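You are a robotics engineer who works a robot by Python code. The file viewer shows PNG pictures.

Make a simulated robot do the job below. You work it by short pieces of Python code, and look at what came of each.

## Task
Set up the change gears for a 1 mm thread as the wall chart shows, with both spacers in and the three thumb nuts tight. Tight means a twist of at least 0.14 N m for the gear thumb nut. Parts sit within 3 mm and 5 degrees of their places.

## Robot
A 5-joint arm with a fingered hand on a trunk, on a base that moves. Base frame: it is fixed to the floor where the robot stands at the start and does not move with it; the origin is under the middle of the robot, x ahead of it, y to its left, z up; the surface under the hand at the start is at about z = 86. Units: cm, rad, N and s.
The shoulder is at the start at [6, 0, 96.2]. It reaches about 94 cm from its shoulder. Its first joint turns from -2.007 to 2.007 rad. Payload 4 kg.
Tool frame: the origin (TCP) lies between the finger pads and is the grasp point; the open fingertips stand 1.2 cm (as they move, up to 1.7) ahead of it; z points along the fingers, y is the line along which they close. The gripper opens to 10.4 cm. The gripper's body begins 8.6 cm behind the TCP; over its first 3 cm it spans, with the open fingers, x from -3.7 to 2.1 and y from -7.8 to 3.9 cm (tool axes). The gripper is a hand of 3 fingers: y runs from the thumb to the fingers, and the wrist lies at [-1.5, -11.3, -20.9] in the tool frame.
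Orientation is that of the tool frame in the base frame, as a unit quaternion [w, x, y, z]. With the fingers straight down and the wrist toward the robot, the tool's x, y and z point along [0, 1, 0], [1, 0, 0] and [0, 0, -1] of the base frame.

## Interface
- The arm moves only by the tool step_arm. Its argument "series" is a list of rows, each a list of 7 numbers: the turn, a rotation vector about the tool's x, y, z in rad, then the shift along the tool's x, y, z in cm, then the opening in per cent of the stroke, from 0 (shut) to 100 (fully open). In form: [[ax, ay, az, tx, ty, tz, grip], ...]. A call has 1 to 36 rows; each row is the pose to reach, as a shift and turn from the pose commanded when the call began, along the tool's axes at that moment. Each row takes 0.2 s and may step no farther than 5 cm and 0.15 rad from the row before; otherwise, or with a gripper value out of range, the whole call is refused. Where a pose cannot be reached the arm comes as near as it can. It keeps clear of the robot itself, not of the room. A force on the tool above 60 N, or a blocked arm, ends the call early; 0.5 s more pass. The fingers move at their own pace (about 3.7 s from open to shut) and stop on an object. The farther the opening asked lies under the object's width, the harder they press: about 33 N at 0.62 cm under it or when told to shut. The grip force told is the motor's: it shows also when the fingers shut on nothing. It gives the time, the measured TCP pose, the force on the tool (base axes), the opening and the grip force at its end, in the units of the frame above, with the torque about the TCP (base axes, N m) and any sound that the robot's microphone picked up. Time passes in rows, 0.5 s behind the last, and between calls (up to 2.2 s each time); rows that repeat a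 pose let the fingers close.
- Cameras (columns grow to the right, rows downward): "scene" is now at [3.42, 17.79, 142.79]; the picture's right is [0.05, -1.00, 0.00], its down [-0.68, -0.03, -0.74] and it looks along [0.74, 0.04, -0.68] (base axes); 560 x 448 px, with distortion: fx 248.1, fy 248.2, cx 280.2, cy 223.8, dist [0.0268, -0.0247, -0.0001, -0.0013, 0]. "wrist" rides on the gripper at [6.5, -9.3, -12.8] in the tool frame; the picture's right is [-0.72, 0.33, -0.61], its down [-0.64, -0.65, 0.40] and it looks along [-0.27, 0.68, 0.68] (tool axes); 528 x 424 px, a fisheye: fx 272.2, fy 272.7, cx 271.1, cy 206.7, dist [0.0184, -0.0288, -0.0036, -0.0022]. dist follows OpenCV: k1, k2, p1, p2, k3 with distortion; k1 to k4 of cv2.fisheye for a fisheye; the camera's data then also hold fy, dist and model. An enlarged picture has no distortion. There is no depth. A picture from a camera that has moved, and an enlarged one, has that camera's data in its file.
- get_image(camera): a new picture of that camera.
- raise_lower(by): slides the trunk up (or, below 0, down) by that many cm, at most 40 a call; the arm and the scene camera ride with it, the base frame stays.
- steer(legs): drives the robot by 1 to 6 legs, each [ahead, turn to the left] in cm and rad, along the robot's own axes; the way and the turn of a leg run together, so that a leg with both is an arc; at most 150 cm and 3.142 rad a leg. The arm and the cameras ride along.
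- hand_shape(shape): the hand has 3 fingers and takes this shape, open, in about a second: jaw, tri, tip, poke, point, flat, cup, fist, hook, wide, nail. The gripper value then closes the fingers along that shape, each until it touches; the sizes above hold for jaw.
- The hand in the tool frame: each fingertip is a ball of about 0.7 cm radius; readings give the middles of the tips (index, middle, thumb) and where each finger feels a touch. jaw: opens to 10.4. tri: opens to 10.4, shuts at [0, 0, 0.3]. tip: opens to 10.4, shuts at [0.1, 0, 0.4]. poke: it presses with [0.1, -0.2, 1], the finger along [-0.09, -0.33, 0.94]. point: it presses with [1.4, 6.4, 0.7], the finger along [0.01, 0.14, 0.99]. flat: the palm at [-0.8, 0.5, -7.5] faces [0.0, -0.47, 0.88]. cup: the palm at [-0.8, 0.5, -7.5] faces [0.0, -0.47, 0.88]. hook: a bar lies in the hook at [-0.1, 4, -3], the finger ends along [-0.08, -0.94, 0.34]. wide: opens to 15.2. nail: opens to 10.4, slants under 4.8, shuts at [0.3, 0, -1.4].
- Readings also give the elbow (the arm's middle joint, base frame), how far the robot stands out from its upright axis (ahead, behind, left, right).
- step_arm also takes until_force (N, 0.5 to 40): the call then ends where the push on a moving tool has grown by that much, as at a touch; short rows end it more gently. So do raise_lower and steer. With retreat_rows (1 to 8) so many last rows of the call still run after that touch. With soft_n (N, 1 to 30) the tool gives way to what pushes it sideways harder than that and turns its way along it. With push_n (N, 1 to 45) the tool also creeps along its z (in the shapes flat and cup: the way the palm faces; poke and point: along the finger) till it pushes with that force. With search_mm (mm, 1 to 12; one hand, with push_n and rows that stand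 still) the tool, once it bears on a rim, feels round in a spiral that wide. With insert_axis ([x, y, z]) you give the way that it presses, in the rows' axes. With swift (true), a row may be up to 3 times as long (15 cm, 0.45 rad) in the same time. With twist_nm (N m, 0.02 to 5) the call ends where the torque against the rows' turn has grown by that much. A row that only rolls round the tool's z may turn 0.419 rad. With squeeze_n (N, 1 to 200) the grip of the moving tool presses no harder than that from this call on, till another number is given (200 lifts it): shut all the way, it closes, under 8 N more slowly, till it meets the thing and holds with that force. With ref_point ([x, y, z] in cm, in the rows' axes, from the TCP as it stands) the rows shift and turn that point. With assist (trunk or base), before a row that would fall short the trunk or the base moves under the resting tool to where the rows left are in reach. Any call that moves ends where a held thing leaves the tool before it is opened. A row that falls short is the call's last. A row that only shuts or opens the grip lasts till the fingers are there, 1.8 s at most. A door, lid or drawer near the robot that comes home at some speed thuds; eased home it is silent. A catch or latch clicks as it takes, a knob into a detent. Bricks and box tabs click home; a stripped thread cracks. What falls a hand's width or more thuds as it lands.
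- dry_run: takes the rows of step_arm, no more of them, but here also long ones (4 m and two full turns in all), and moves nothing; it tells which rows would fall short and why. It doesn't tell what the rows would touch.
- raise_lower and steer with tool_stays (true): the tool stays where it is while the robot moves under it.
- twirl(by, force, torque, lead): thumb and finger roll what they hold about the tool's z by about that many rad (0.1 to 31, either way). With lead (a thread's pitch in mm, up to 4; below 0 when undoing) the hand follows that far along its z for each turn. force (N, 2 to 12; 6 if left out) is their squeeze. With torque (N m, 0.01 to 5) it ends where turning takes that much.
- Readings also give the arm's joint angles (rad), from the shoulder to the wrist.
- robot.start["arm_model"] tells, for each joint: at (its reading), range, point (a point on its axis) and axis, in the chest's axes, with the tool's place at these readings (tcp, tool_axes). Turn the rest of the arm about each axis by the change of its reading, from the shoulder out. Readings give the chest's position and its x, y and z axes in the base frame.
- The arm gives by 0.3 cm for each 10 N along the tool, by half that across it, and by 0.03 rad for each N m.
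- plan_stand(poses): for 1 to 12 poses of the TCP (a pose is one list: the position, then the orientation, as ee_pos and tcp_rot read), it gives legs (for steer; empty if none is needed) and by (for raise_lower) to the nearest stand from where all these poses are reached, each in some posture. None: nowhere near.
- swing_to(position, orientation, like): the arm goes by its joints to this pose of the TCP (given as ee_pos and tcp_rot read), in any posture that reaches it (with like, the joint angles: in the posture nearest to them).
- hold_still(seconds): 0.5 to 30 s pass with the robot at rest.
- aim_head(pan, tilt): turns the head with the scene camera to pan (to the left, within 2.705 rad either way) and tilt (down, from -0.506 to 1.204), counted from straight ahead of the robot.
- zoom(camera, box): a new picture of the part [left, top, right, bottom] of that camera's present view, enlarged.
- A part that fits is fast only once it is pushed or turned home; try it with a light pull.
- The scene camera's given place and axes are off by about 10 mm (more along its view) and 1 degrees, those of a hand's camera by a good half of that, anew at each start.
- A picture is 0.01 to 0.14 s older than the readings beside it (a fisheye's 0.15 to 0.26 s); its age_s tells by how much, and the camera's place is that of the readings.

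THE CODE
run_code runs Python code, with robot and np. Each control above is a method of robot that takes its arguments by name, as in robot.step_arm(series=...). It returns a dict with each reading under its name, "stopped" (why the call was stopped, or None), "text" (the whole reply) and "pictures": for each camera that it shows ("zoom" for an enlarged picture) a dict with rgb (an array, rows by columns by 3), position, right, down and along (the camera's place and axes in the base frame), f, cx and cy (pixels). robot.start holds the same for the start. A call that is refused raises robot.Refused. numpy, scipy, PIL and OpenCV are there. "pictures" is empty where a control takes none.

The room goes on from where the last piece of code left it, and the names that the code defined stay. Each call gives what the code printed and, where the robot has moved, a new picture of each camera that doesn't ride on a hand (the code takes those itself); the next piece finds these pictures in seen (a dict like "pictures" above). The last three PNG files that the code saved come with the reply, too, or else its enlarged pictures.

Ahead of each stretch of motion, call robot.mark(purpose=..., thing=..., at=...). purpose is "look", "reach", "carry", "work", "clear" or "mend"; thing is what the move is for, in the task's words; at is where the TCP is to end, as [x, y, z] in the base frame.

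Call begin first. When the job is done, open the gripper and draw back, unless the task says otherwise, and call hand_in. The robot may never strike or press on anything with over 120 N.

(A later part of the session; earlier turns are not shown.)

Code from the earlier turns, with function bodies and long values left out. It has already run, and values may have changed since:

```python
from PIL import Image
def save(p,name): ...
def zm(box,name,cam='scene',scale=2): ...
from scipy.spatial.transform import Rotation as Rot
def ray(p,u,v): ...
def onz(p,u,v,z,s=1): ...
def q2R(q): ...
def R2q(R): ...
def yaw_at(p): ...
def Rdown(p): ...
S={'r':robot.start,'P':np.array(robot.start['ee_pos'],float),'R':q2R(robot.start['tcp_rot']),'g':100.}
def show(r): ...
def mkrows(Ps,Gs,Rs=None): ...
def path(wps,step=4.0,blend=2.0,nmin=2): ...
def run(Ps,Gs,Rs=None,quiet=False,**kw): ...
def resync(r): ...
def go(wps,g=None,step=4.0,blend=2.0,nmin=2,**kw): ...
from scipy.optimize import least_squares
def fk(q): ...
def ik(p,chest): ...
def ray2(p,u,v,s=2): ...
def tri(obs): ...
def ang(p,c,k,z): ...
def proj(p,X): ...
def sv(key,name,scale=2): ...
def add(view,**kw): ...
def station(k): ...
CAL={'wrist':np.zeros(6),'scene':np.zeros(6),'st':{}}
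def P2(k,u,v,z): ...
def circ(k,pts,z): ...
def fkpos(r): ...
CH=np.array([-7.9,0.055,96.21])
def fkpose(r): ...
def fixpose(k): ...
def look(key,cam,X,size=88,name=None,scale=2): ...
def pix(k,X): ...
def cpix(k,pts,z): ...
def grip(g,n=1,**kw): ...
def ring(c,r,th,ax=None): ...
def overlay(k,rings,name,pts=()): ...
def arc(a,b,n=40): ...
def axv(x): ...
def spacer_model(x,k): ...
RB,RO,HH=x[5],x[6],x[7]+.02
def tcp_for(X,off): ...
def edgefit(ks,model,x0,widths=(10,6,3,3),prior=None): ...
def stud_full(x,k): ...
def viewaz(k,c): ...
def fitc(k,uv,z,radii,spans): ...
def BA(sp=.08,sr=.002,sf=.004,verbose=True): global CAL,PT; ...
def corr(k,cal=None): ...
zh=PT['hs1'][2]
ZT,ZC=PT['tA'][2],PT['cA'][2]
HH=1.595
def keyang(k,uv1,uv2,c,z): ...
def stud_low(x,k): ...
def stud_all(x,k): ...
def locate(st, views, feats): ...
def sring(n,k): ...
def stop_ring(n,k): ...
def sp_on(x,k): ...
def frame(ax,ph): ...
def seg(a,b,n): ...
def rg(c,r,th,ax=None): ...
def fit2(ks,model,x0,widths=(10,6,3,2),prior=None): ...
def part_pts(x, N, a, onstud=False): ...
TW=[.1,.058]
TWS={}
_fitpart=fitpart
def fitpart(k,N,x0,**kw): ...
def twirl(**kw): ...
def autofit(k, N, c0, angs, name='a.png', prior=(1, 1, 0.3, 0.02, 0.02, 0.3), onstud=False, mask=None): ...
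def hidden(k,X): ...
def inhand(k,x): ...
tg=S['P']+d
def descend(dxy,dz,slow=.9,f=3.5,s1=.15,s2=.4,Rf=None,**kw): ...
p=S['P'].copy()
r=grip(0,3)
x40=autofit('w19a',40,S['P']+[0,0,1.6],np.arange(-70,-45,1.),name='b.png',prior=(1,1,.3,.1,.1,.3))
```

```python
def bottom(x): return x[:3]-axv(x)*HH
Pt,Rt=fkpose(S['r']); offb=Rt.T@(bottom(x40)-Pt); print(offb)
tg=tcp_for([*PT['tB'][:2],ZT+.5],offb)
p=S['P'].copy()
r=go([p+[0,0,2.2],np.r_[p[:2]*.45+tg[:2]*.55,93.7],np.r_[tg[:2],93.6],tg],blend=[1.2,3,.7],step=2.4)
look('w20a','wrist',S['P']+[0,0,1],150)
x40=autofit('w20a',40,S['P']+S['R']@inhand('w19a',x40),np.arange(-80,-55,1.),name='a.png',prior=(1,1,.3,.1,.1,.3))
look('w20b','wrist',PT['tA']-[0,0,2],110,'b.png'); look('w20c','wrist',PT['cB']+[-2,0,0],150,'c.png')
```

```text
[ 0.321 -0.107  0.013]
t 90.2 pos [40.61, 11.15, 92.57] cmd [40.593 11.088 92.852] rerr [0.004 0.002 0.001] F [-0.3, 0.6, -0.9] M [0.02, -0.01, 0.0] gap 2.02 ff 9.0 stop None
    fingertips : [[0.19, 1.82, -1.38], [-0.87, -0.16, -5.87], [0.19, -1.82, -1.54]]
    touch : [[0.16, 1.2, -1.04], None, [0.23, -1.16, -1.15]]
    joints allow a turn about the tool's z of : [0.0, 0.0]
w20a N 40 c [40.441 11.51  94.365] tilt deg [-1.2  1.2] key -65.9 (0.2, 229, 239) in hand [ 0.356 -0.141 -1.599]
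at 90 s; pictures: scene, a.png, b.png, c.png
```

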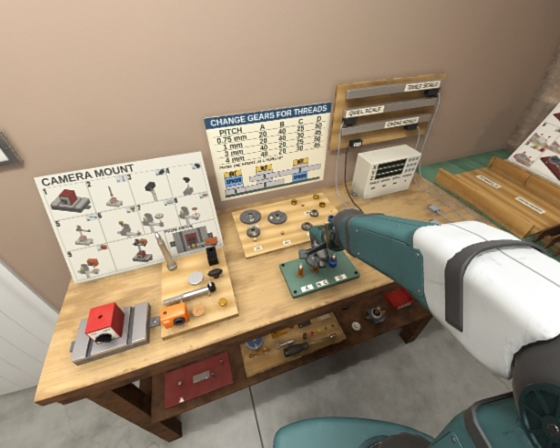

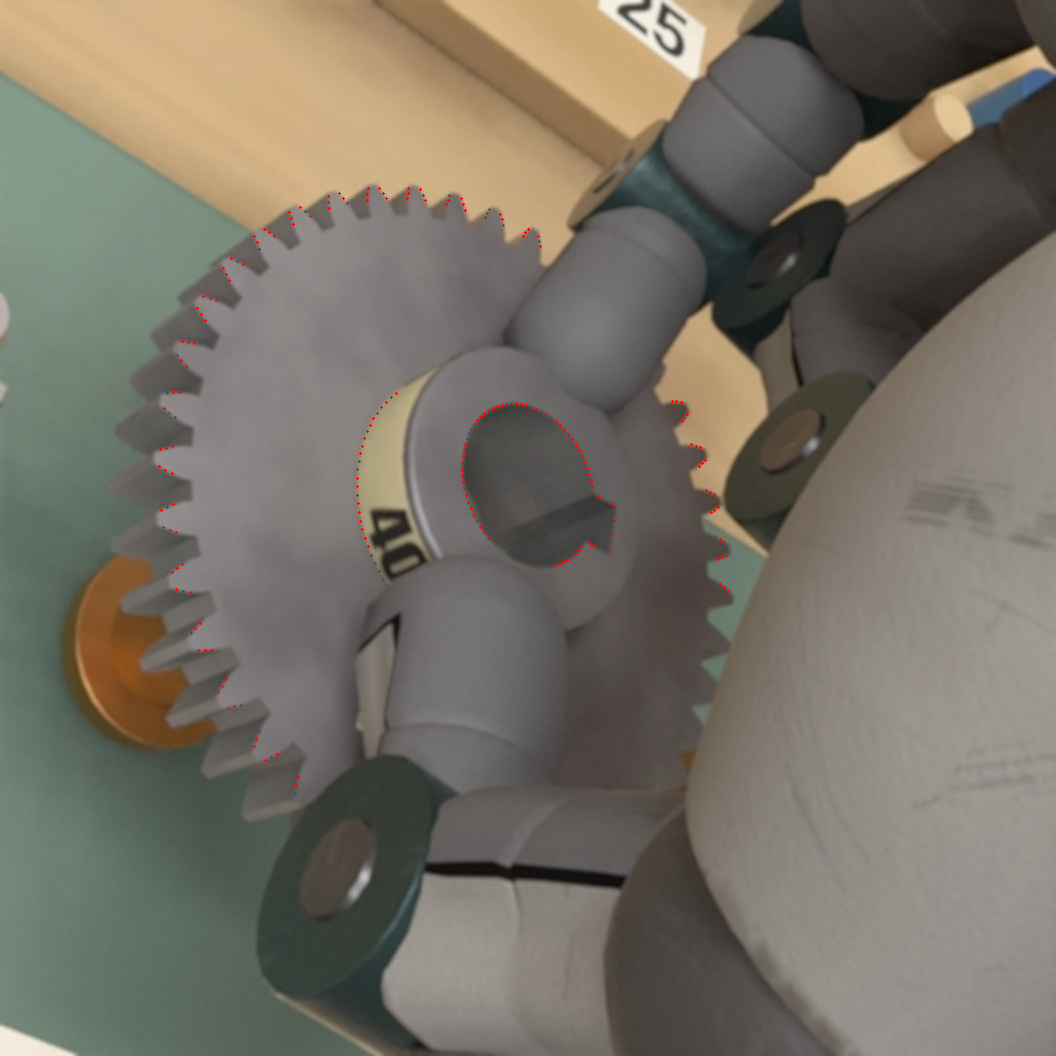

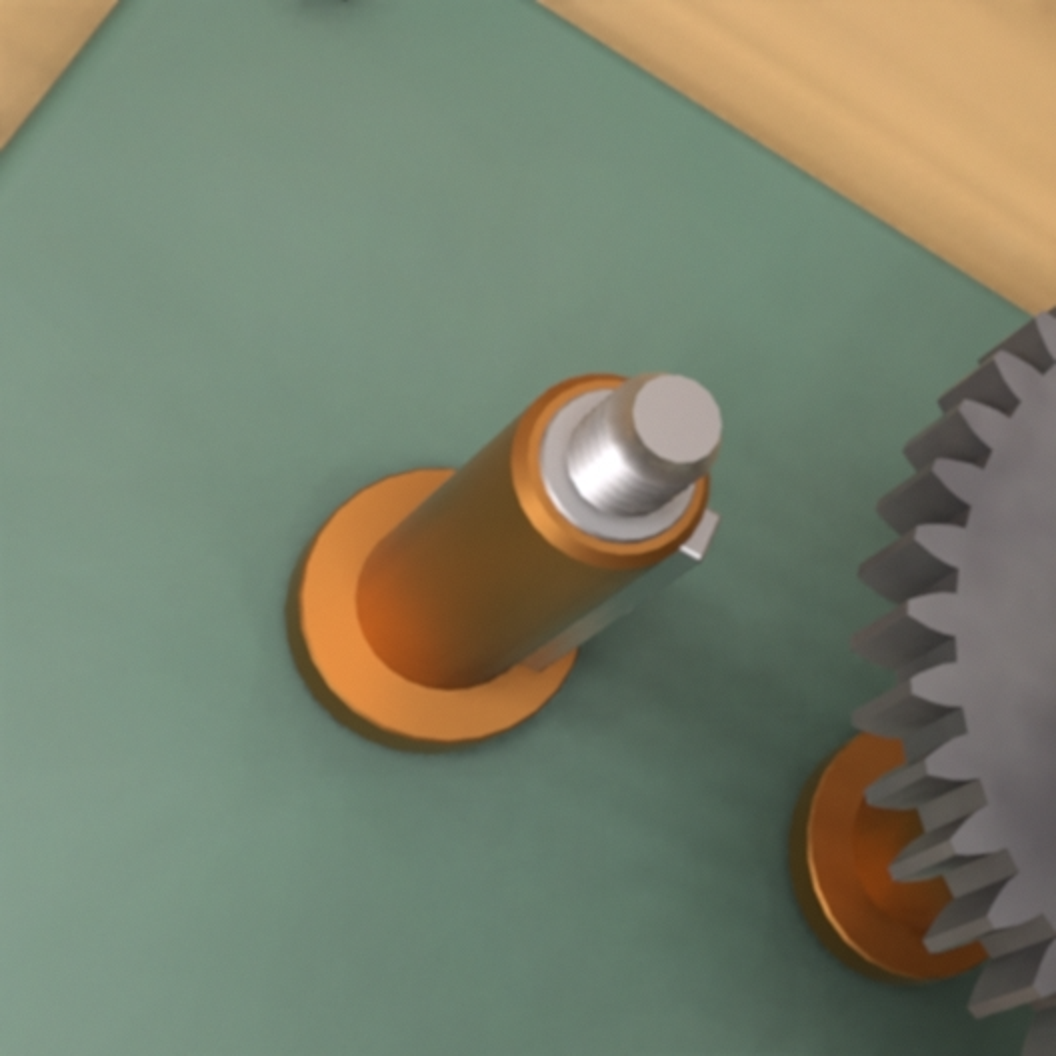

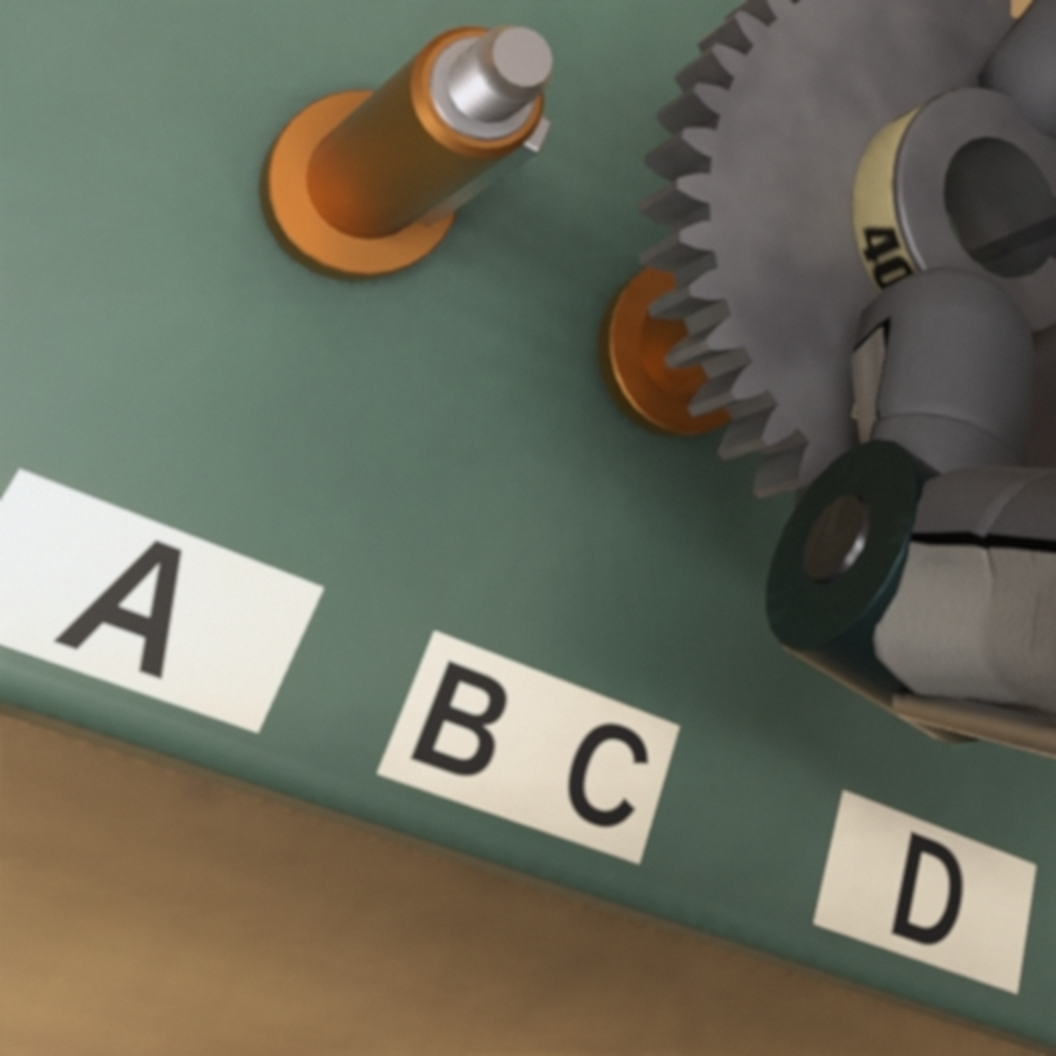

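```python
def label_pts():
    L=[]
    for n in 'ABD':
        for i in range(4):
            a,b=PT[f'p{n}{i+1}'],PT[f'p{n}{(i+1)%4+1}']; L.append(seg(a+(b-a)*.1,a+(b-a)*.9,10))
    return np.concatenate([l[0] for l in L]),np.concatenate([l[1] for l in L])
def rings_pts(rs):
    L=[rg(*r_) for r_ in rs]; return np.concatenate([l[0] for l in L]),np.concatenate([l[1] for l in L])
def locate2(feats):
    views=list(feats); st=station(views[0]); CAL['st'].pop(st,None); o=corr(views[0])['position']
    feats={k:tuple(q[~hidden(k,v[0])] for q in v) for k,v in feats.items()}
    def model(x,k):
        Ri=Rot.from_rotvec(-x[3:]).as_matrix(); return tuple(o+(q-o-x[:3])@Ri.T for q in feats[k])
    x,e=fit2(views,model,np.zeros(6),widths=(12,8,5,3,2),prior=[.2,.2,.2,.0005,.0005,.0005]); CAL['st'][st]=x; print('station',st,x,e)
locate2({'w20c':label_pts(),'w20b':rings_pts(sring('A','w20b'))})
x40=autofit('w20a',40,x40[:3],np.arange(-70,-60,1.),name=None,prior=(1,1,.3,.1,.1,.3)); print('bottom rel',bottom(x40)-PT['tB'])
locate2({'w20c':label_pts()})
x40_=autofit('w20c',40,x40[:3],np.arange(-70,-60,1.),name=None,prior=(1,1,.3,.1,.1,.3)); print('bottom rel',bottom(x40_)-PT['tB'])
```

```text
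station w20 [ 0.039 -0.085 -0.047  0.     0.    -0.001] (0.21, 214, 240)
w20a N 40 c [40.475 11.421 94.313] tilt deg [-1.2  1.2] key -65.9 (0.2, 224, 233) in hand [ 0.354 -0.147 -1.594]
bottom rel [0.091 0.01  0.38 ]
station w20 [ 0.038 -0.086 -0.069  0.     0.    -0.001] (0.18, 102, 120)
w20c N 40 c [40.479 11.423 94.291] tilt deg [-1.3  1.3] key -65.9 (0.2, 137, 233) in hand [ 0.355 -0.142 -1.593]
bottom rel [0.097 0.008 0.358]
at 90 s; pictures: none, as the robot has not moved
```

```python
def Rpose(p,dyaw=0.,dpitch=0.):
    # dyaw: CCW from above (deg); dpitch: top of the hand leans outward (deg)
    roll=-np.radians(dyaw)/.7985
    def f(x):
        P,R,_=fk([x[0],x[1],0,x[2],0,x[3],roll]); rad=np.array([np.cos(-x[0]),np.sin(-x[0]),0])
        return np.r_[P+CH-p,30*(-R[:,2]@rad-np.radians(dpitch))]
    x=least_squares(f,[-.2,.3,1.8,.4]).x; U,_,Wt=np.linalg.svd(fk([x[0],x[1],0,x[2],0,x[3],roll])[1]); return U@Wt
def moveR(p,R,n=4,via=None):
    u=(1-np.cos(np.pi*np.arange(1,n+1)/n))/2; rv=Rot.from_matrix(S['R'].T@R).as_rotvec(); d=np.array(p)-S['P']
    uu=np.minimum(1,u*2)
    return run([S['P']+np.r_[d[:2]*b,d[2]*a] for a,b in zip(u,uu)],[S['g']]*n,[S['R']@Rot.from_rotvec(rv*b).as_matrix() for b in uu])
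def aim(k,X,Xto,dyaw,dpitch):
    # command that brings the held point X (seen in view k) to Xto
    h=inhand(k,X); R=Rpose(S['P'],dyaw,dpitch); p=S['P']+(np.array(Xto)-X[:3])-(R-S['R'])@h
    return p,Rpose(p,dyaw,dpitch)
p,R=aim('w20a',bottom(x40),[*PT['tB'][:2],ZT-.7],1.5,1.0); print(p)
r=moveR(p,R,5)
def check(i,N,x,stud,angs,extra=None):
    h=S['hand']; k=f'w{i}a'; c0=S['P']+S['R']@h-[0,0,.15 if N else 0]
    look(k,'wrist',c0-[0,0,.5],150 if N>25 else 120); look(f'w{i}c','wrist',PT['cB']+[-2,0,0],150)
    locate2({f'w{i}c':label_pts()})
    Pt,Rt=fkpose(S['r']); c0=Pt+CAL['st'][f'w{i}'][:3]+Rt@h
    x=autofit(k,N,c0,angs,prior=(1,1,.3,.1,.1,.3)); S['hand']=inhand(k,x); print('bottom rel',bottom(x)-PT['t'+stud],'over collar',bottom(x)[2]-ZC); return x
S['hand']=inhand('w20c',x40_)
x40=check(21,40,x40,'B',np.arange(-69,-60,1.))
```

```text
[40.51  11.083 91.776]
t 91.4 pos [40.49, 11.1, 91.64] cmd [40.51  11.083 91.776] rerr [ 0.019 -0.021 -0.028] F [0.4, 0.0, -2.6] M [0.03, 0.01, 0.0] gap 2.02 ff 8.9 stop None
    fingertips : [[0.19, 1.82, -1.38], [-0.87, -0.16, -5.87], [0.19, -1.82, -1.54]]
    touch : [[0.15, 1.25, -1.12], None, [0.22, -1.25, -1.25]]
    joints allow a turn about the tool's z of : [0.0, 0.0]
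station w21 [ 0.081 -0.05   0.009 -0.    -0.     0.   ] (0.19, 92, 120)
w21a N 40 c [40.428 11.386 93.286] tilt deg [-0.7  2.6] key -64.1 (0.19, 233, 244) in hand [ 0.358 -0.139 -1.601]
bottom rel [ 0.029 -0.064 -0.647] over collar 3.555442239316079
at 91 s; pictures: scene, a.png
```

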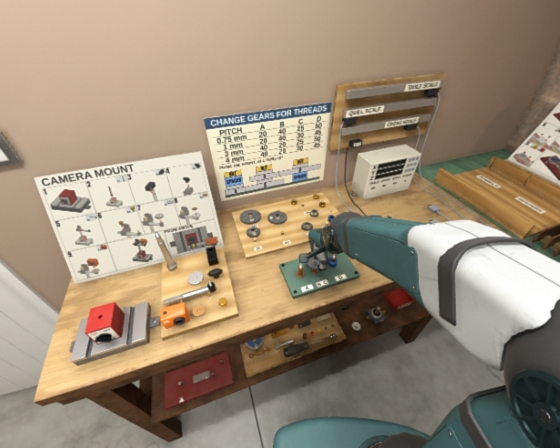

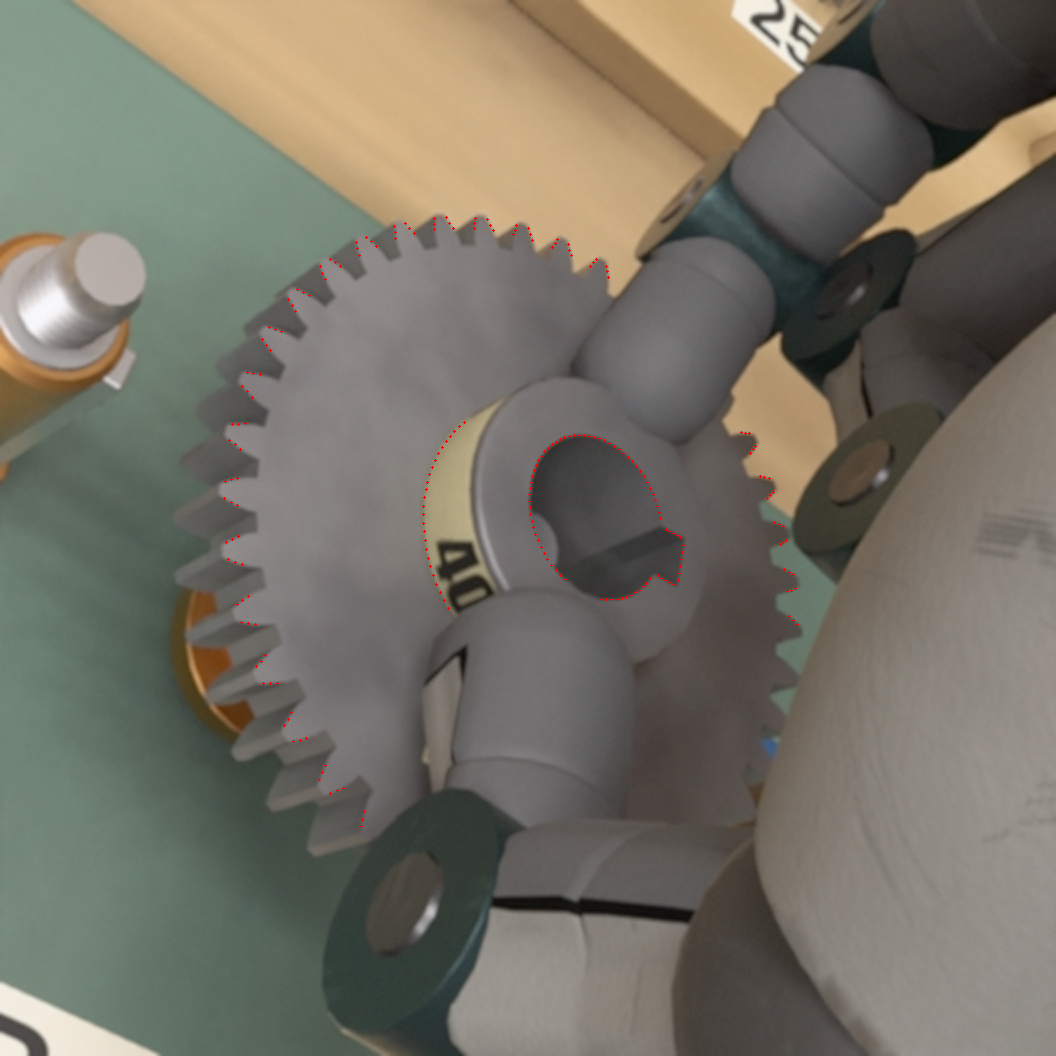

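```python
r=descend([-.02,.045],3.55,f=3.2,s2=.3)
look('w22a','wrist',S['P']+[0,0,1.5],150,'a.png'); look('w22c','wrist',PT['cB']+[-2,0,0],150)
```

```text
t 95.2 pos [40.54, 11.18, 88.4] cmd [40.49  11.128 88.372] rerr [ 0.018 -0.017 -0.026] F [0.4, -4.9, -2.5] M [0.15, 0.03, 0.02] gap 2.03 ff 8.7 stop stopped in row 16: the force on the tool changed by as much as was asked; the commanded pose now lies on the row's line, as far along as the tool got
    fingertips : [[0.19, 1.82, -1.38], [-0.87, -0.16, -5.87], [0.19, -1.82, -1.54]]
    touch : [[0.15, 1.17, -1.08], [-0.23, 0.01, -3.85], [0.16, -1.16, -1.28]]
    joints allow a turn about the tool's z of : [0.0, 0.0]
    stopped in row 16 : the force on the tool changed by as much as was asked; the commanded pose now lies on the row's line, as far along as the tool got
fk [40.594 11.206 88.425] went 3.403250499898661
at 95 s; pictures: scene, a.png
```

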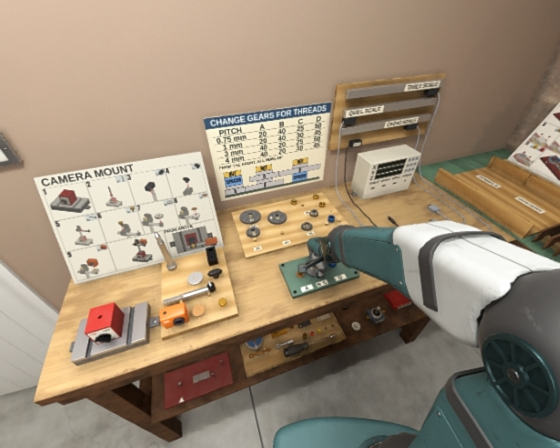

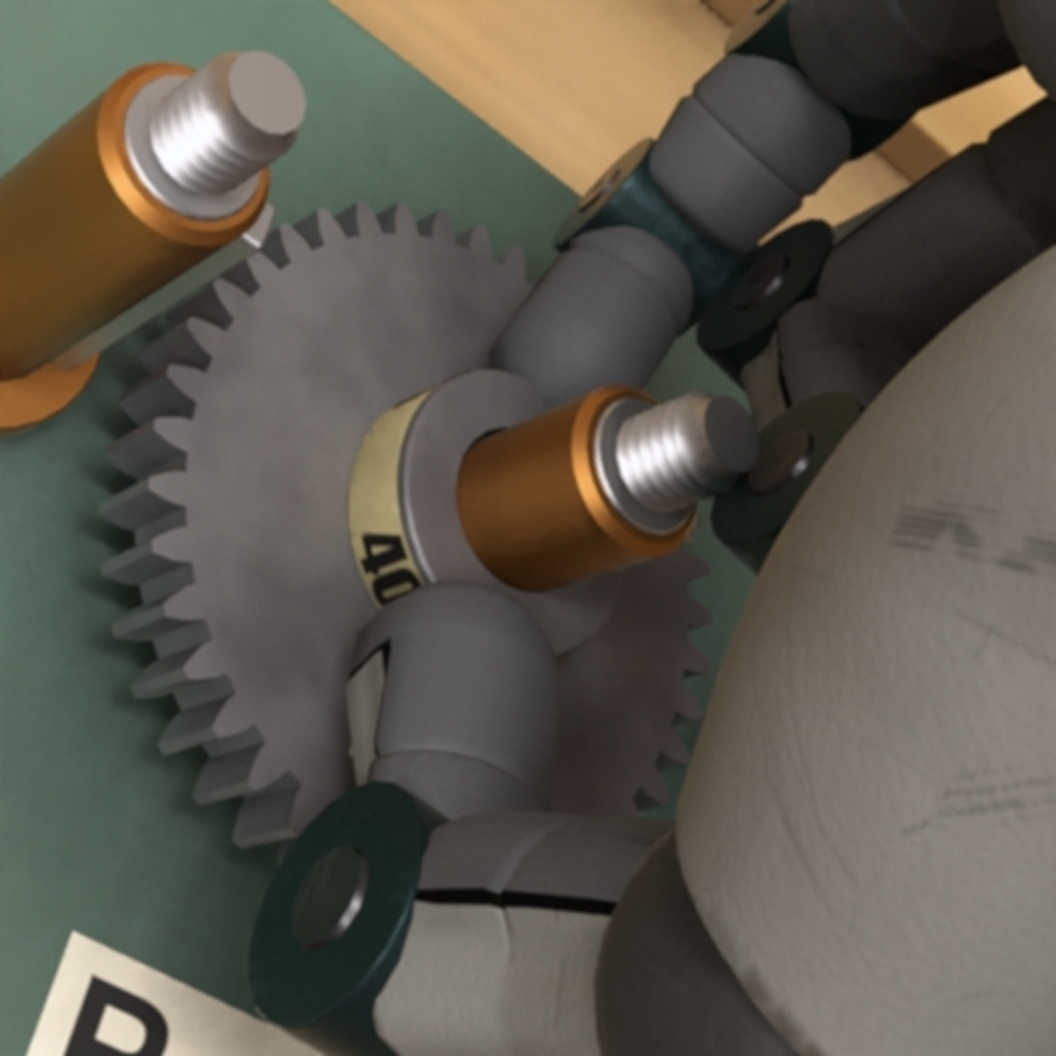

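```python
def release_to(Xhub,thing,nxt,g=31,zend=87.55,hand=(.22,-.05),side=.25,zup=93.4):
    p=S['P'].copy(); R=S['R'].copy(); ex=R[:,0]*[1,1,0]
    robot.mark(purpose='clear',thing=thing,at=[float(p[0]),float(p[1]),zup])
    r=run([p-ex*side*.3,p-ex*side*.3,p-ex*side],[S['g'],27,27],[R]*3)
    tg=tcp_for([*Xhub[:2],zend],np.array([*hand,0]))
    robot.mark(purpose='reach',thing=nxt,at=[float(tg[0]),float(tg[1]),float(zend-.38)])
    Ps=path([np.r_[S['P'][:2],zup+.8],np.r_[tg[:2],zup-.5],tg],3.6,[1.6,2.5]); dR=Rot.from_matrix(Rdown(S['P']).T@S['R']).as_rotvec()
    Rs=[Rdown(q)@Rot.from_rotvec(dR*max(0,1-(i+1)/6)).as_matrix() for i,q in enumerate(Ps)]
    return run(Ps,[27]*3+[g]*(len(Ps)-3),Rs)
r=release_to(PT['h20'],'gear B on the middle stud','gear A, 20 teeth')
look('w23a','wrist',PT['h20']-[0,0,.5],120)
x20=autofit('w23a',20,PT['h20'],np.arange(112,127,1.),prior=(1,1,.3,.005,.005,.3))
look('s23a','scene',PT['tB']-[0,0,2],70,'b.png')
```

```text
t 97.4 pos [40.64, 10.85, 88.33] cmd [40.552 10.886 88.372] rerr [ 0.018 -0.022 -0.034] F [0.9, -0.8, 0.6] M [0.02, 0.05, -0.02] gap 2.78 ff 0.0 stop None
    fingertips : [[0.31, 2.15, -1.42], [-0.87, -0.46, -4.84], [0.21, -2.19, -1.53]]
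    touch : [None, [-0.52, 0.18, -2.57], None]
    joints allow a turn about the tool's z of : [0.0, 0.0]
t 101.3 pos [66.38, 10.26, 87.59] cmd [66.34  10.304 87.55 ] rerr [ 0.    -0.006 -0.005] F [0.6, 0.0, 0.5] M [-0.01, -0.04, 0.0] gap 3.28 ff 0.1 stop None
    fingertips : [[0.18, 2.4, -1.41], [-0.88, -0.39, -4.67], [0.06, -2.46, -1.51]]
    joints allow a turn about the tool's z of : [0.0, 0.0]
w23a N 20 c [66.687 11.375 88.676] tilt deg [-0.1  0.2] key 111.7 (0.69, 74, 246) in hand [ 1.066  0.445 -1.166]
at 101 s; pictures: scene, a.png, b.png
```

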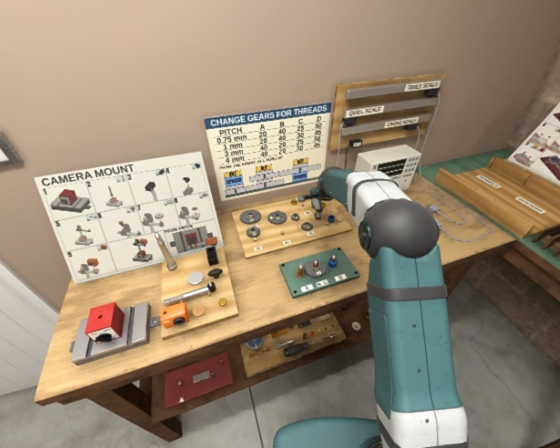

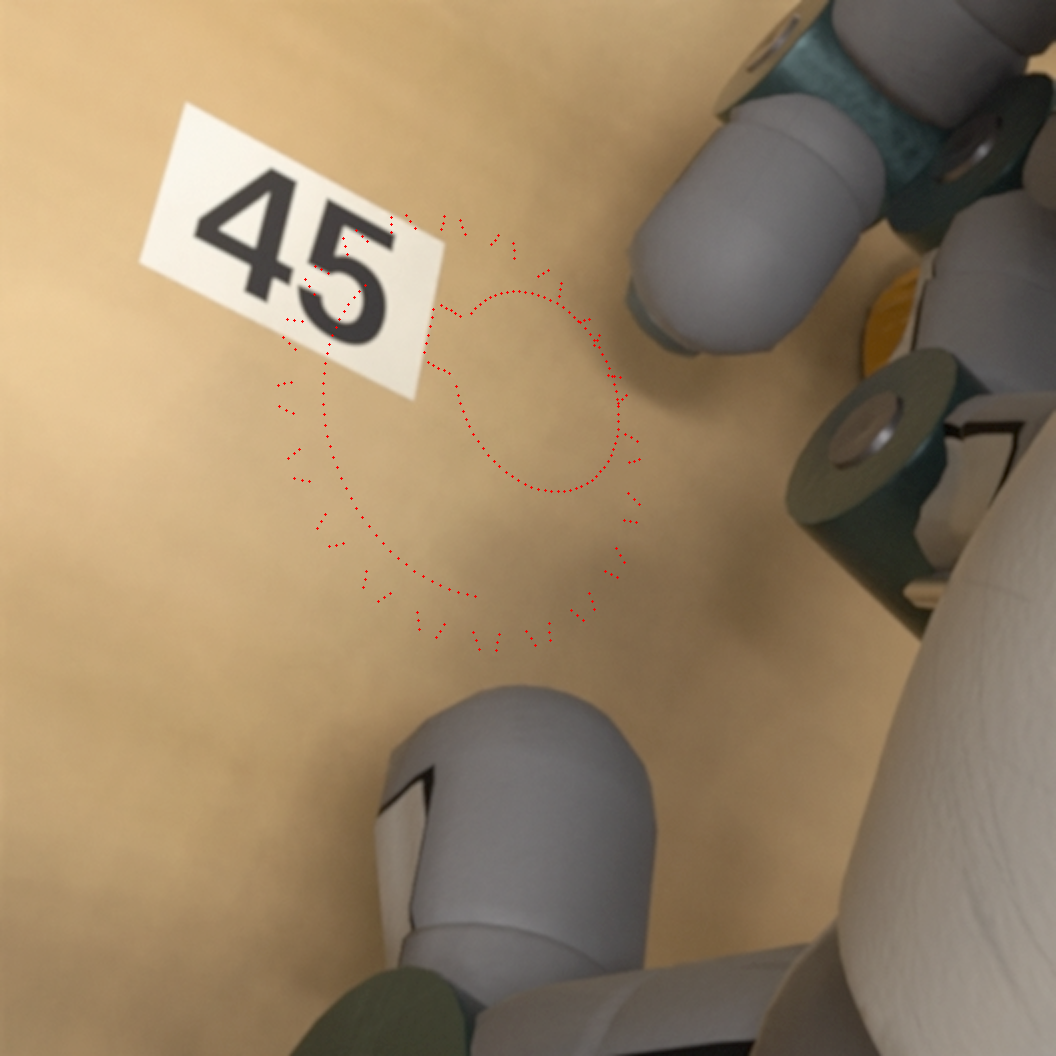

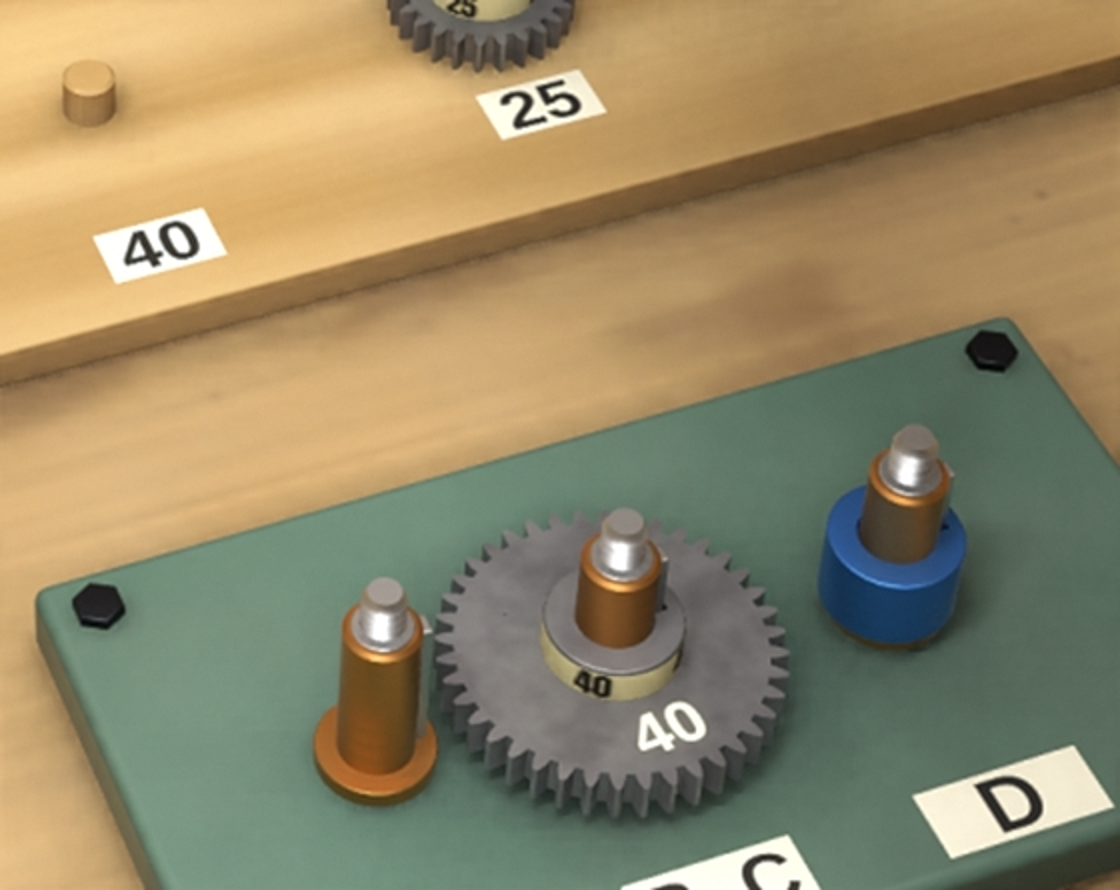

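```python
print(r['text'])
look('s23b','scene',[64,15,88],93,'a.png')
W=robot.get_image(camera='wrist')['pictures']['wrist']; Image.fromarray(W['rgb']).resize((1056,848),Image.BICUBIC).save('b.png')
```

```text
time_s: 101.3
ee_pos: [66.38, 10.26, 87.59]
tcp_rot: [0.002, 0.659, 0.752, -0.002]
contact_force: [0.6, 0.0, 0.5]
moment: [-0.01, -0.04, 0.0]
finger_gap: 3.28
finger_force: 0.1
shape: nail
fingertips: [[0.18, 2.4, -1.41], [-0.88, -0.39, -4.67], [0.06, -2.46, -1.51]]
joint angles: [-0.127, 0.674, 0.0, 1.344, 0.0, 0.478, -0.005]
elbow: [21.85, 3.02, 120.76]
joints allow a turn about the tool's z of: [0.0, 0.0]
trunk travel left (down, up): [-47.5, 51.5]
robot x, y, heading: [-8.13, 0.14, -0.005]
stands out: [80.6, 28.6, 32.6, 32.6]
chest position: [-7.94, 0.01, 96.24]
chest axes: [[1.0, 0.0, -0.0001], [0.0, 1.0, -0.0001], [0.0001, 0.0001, 1.0]]
head pan, tilt: [0.051, 0.744]
at 101 s; pictures: a.png, b.png
```

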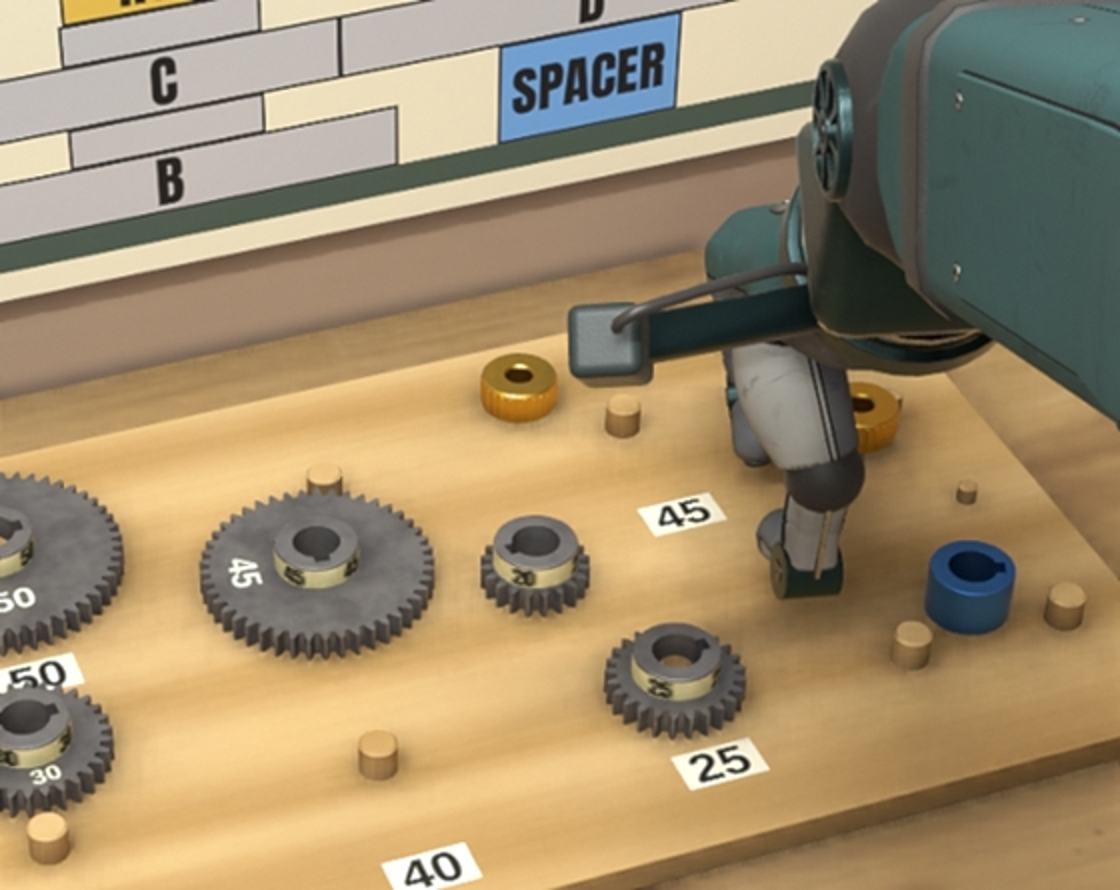

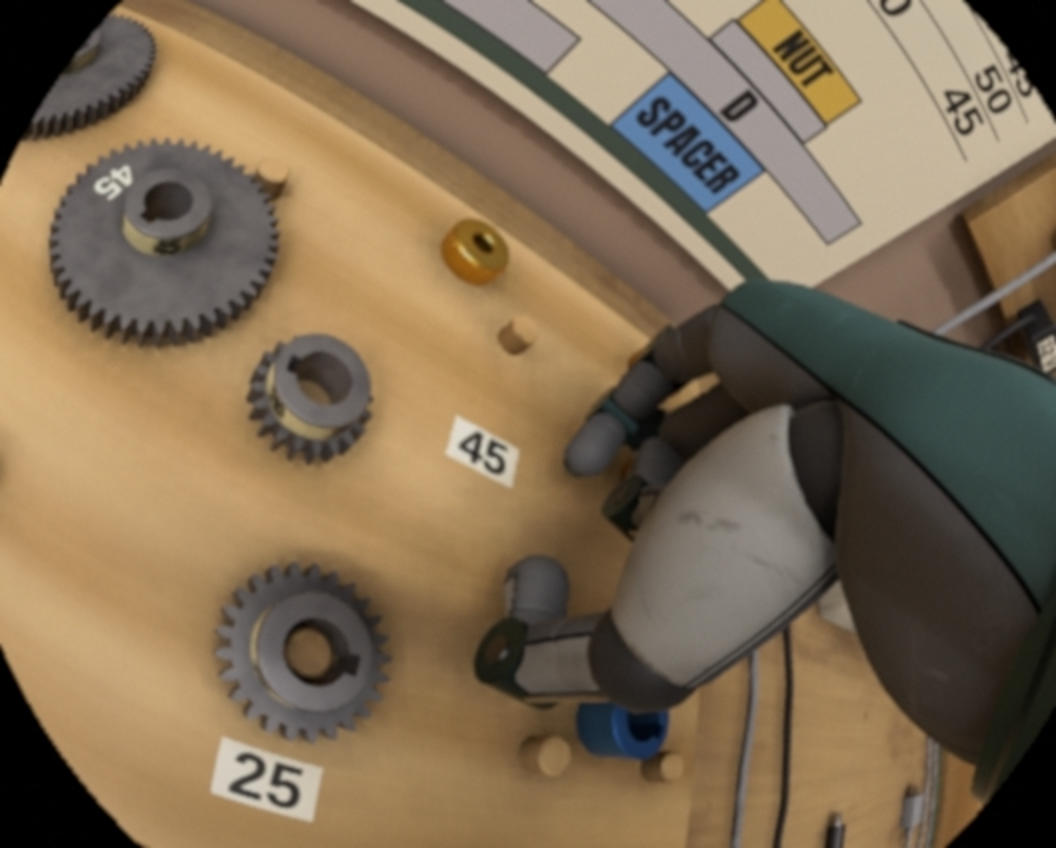

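```python
c=P2('s23b',536,538,zh); print(c)
look('w23b','wrist',c-[0,0,.5],110)
x20=autofit('w23b',20,c,np.arange(100,140,1.),prior=(1,1,.3,.005,.005,.3))
def resyncR():
    r=S['r']; S['R']=Rot.from_matrix([fkpose(r)[1],q2R(r['tcp_rot'])]).mean().as_matrix()
resyncR()
tg=tcp_for([*x20[:2],87.55],np.array([.22,-.05,0]))
robot.mark(purpose='reach',thing='gear A, 20 teeth, at its new place',at=[float(tg[0]),float(tg[1]),87.2])
r=go([S['P']+[0,0,1.5],tg+[0,0,1.7],tg],step=2.2,blend=[1.2,.8])
look('w24a','wrist',x20[:3]-[0,0,.5],120)
x20=autofit('w24a',20,x20[:3],np.arange(100,140,1.),prior=(1,1,.3,.005,.005,.3),name='b.png')
```

```text
[63.966 17.326 88.652]
w23b N 20 c [63.877 17.407 88.697] tilt deg [ 0.  -0.1] key 119.6 (0.2, 197, 246) in hand [ 7.413 -1.552 -1.205]
t 103.3 pos [64.1, 17.28, 87.6] cmd [63.976 17.205 87.55 ] rerr [-0.     0.003  0.005] F [0.5, 0.2, -0.5] M [-0.03, -0.01, 0.04] gap 3.28 ff 0.1 stop None
    fingertips : [[0.18, 2.4, -1.41], [-0.88, -0.39, -4.67], [0.06, -2.46, -1.51]]
    joints allow a turn about the tool's z of : [0.0, 0.0]
w24a N 20 c [63.831 17.401 88.609] tilt deg [ 0.2 -0.1] key 119.5 (0.19, 165, 207) in hand [ 0.258 -0.173 -1.123]
at 103 s; pictures: scene, a.png, b.png
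```

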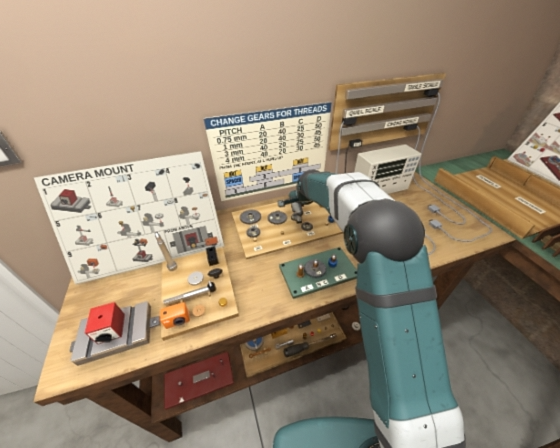

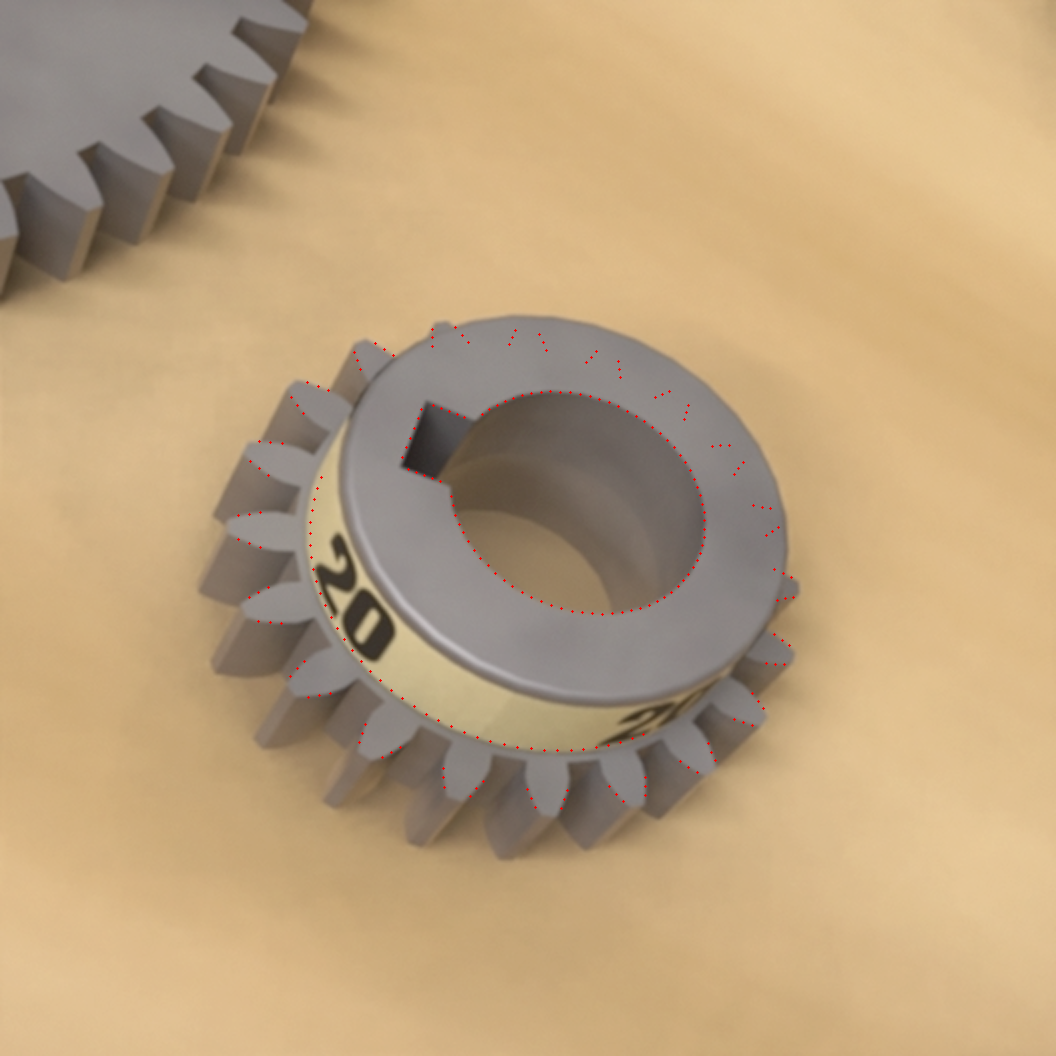

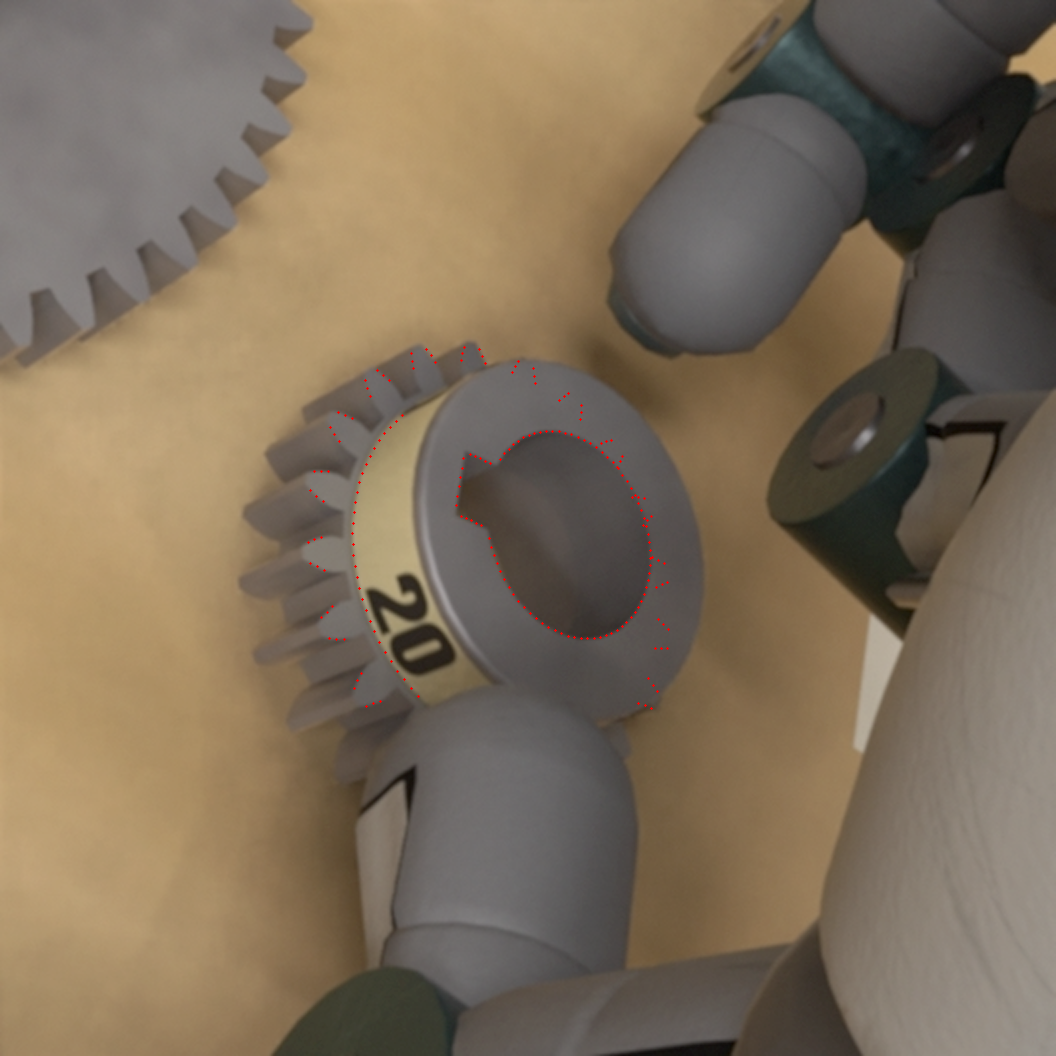

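```python
_pp=part_pts
def part_pts(x,N,a,onstud=False):
    A,B=_pp(x,N,a,onstud)
    if N==20:
        P,Q=rg(np.array(x[:3])-axv(x)*.02,RO,arc(a+120,a+240,30),axv(x)); A,B=np.r_[A,P],np.r_[B,Q]
    return A,B
def hubmask(k,x):
    o=corr(k)['position']
    def m(A):
        t=(x[2]-o[2])/(A[:,2]-o[2]); Q=o+(A-o)*t[:,None]
        return ~((A[:,2]<x[2]-.5)&(np.linalg.norm(Q[:,:2]-x[:2],axis=1)<RO+.03))
    return m
def fitpart(k,N,x0,mask=None,**kw):
    if N: TW[:]=TWS[N]
    hm=hubmask(k,np.array(x0)); return _fitpart(k,N,x0,mask=hm if mask is None else (lambda A:hm(A)&mask(A)),**kw)
xB=fitpart('s23a',40,[*PT['tB'][:2],ZC+HH,0,0,np.radians(-64)],onstud=True,widths=(3,3,2,2),prior=(.1,.1,.1,.005,.005,.3),name='c.png')
def centre_on(k,x,want):
    h=inhand(k,x); return S['P']+S['R']@(h-np.array(want))
p=centre_on('w24a',x20,[.27,-.08,-1.55]); print(p)
r=go([p],step=.3)
robot.mark(purpose='work',thing='gear A, turn its keyway to suit the key',at=[float(v) for v in S['P']])
r=twirl(by=-1.45,force=5)
look('w25a','wrist',x20[:3]-[0,0,.5],120)
x20=autofit('w25a',20,x20[:3],np.arange(110,300,1.),prior=(1,1,.3,.02,.02,.3))
```

```text
s23a N 40 c [40.464 11.369 89.702] tilt deg [0.1 0.1] key -63.2 (0.01, 260, 280) in hand [  4.486 -25.554  -2.2  ]
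[63.888 17.172 87.123]
t 104.4 pos [64.0, 17.33, 87.19] cmd [63.888 17.172 87.123] rerr [-0.     0.003  0.006] F [0.4, -0.2, 0.2] M [0.04, 0.0, 0.04] gap 3.28 ff 0.1 stop None
    fingertips : [[0.18, 2.4, -1.41], [-0.88, -0.39, -4.67], [0.06, -2.46, -1.51]]
    joints allow a turn about the tool's z of : [0.0, 0.0]
t 113.6 pos [64.02, 17.3, 87.23] cmd [63.888 17.172 87.123] rerr [-0.     0.003  0.006] F [1.1, 0.0, -0.2] M [-0.03, 0.01, 0.01] gap 2.81 ff 0.0 stop None
    mean force : [-0.07, -0.15, 0.13]
    fingertips : [[0.56, 2.22, -1.34], [-0.89, -0.39, -4.95], [-0.07, -2.09, -1.56]]
    fingers rolled : -1.414
    strokes : 3
w25a N 20 c [63.2   17.417 88.697] tilt deg [-0.2 -1.2] key 270.1 (0.52, 67, 173) in hand [ 0.424 -0.707 -1.49 ]
at 114 s; pictures: scene, c.png, a.png
```

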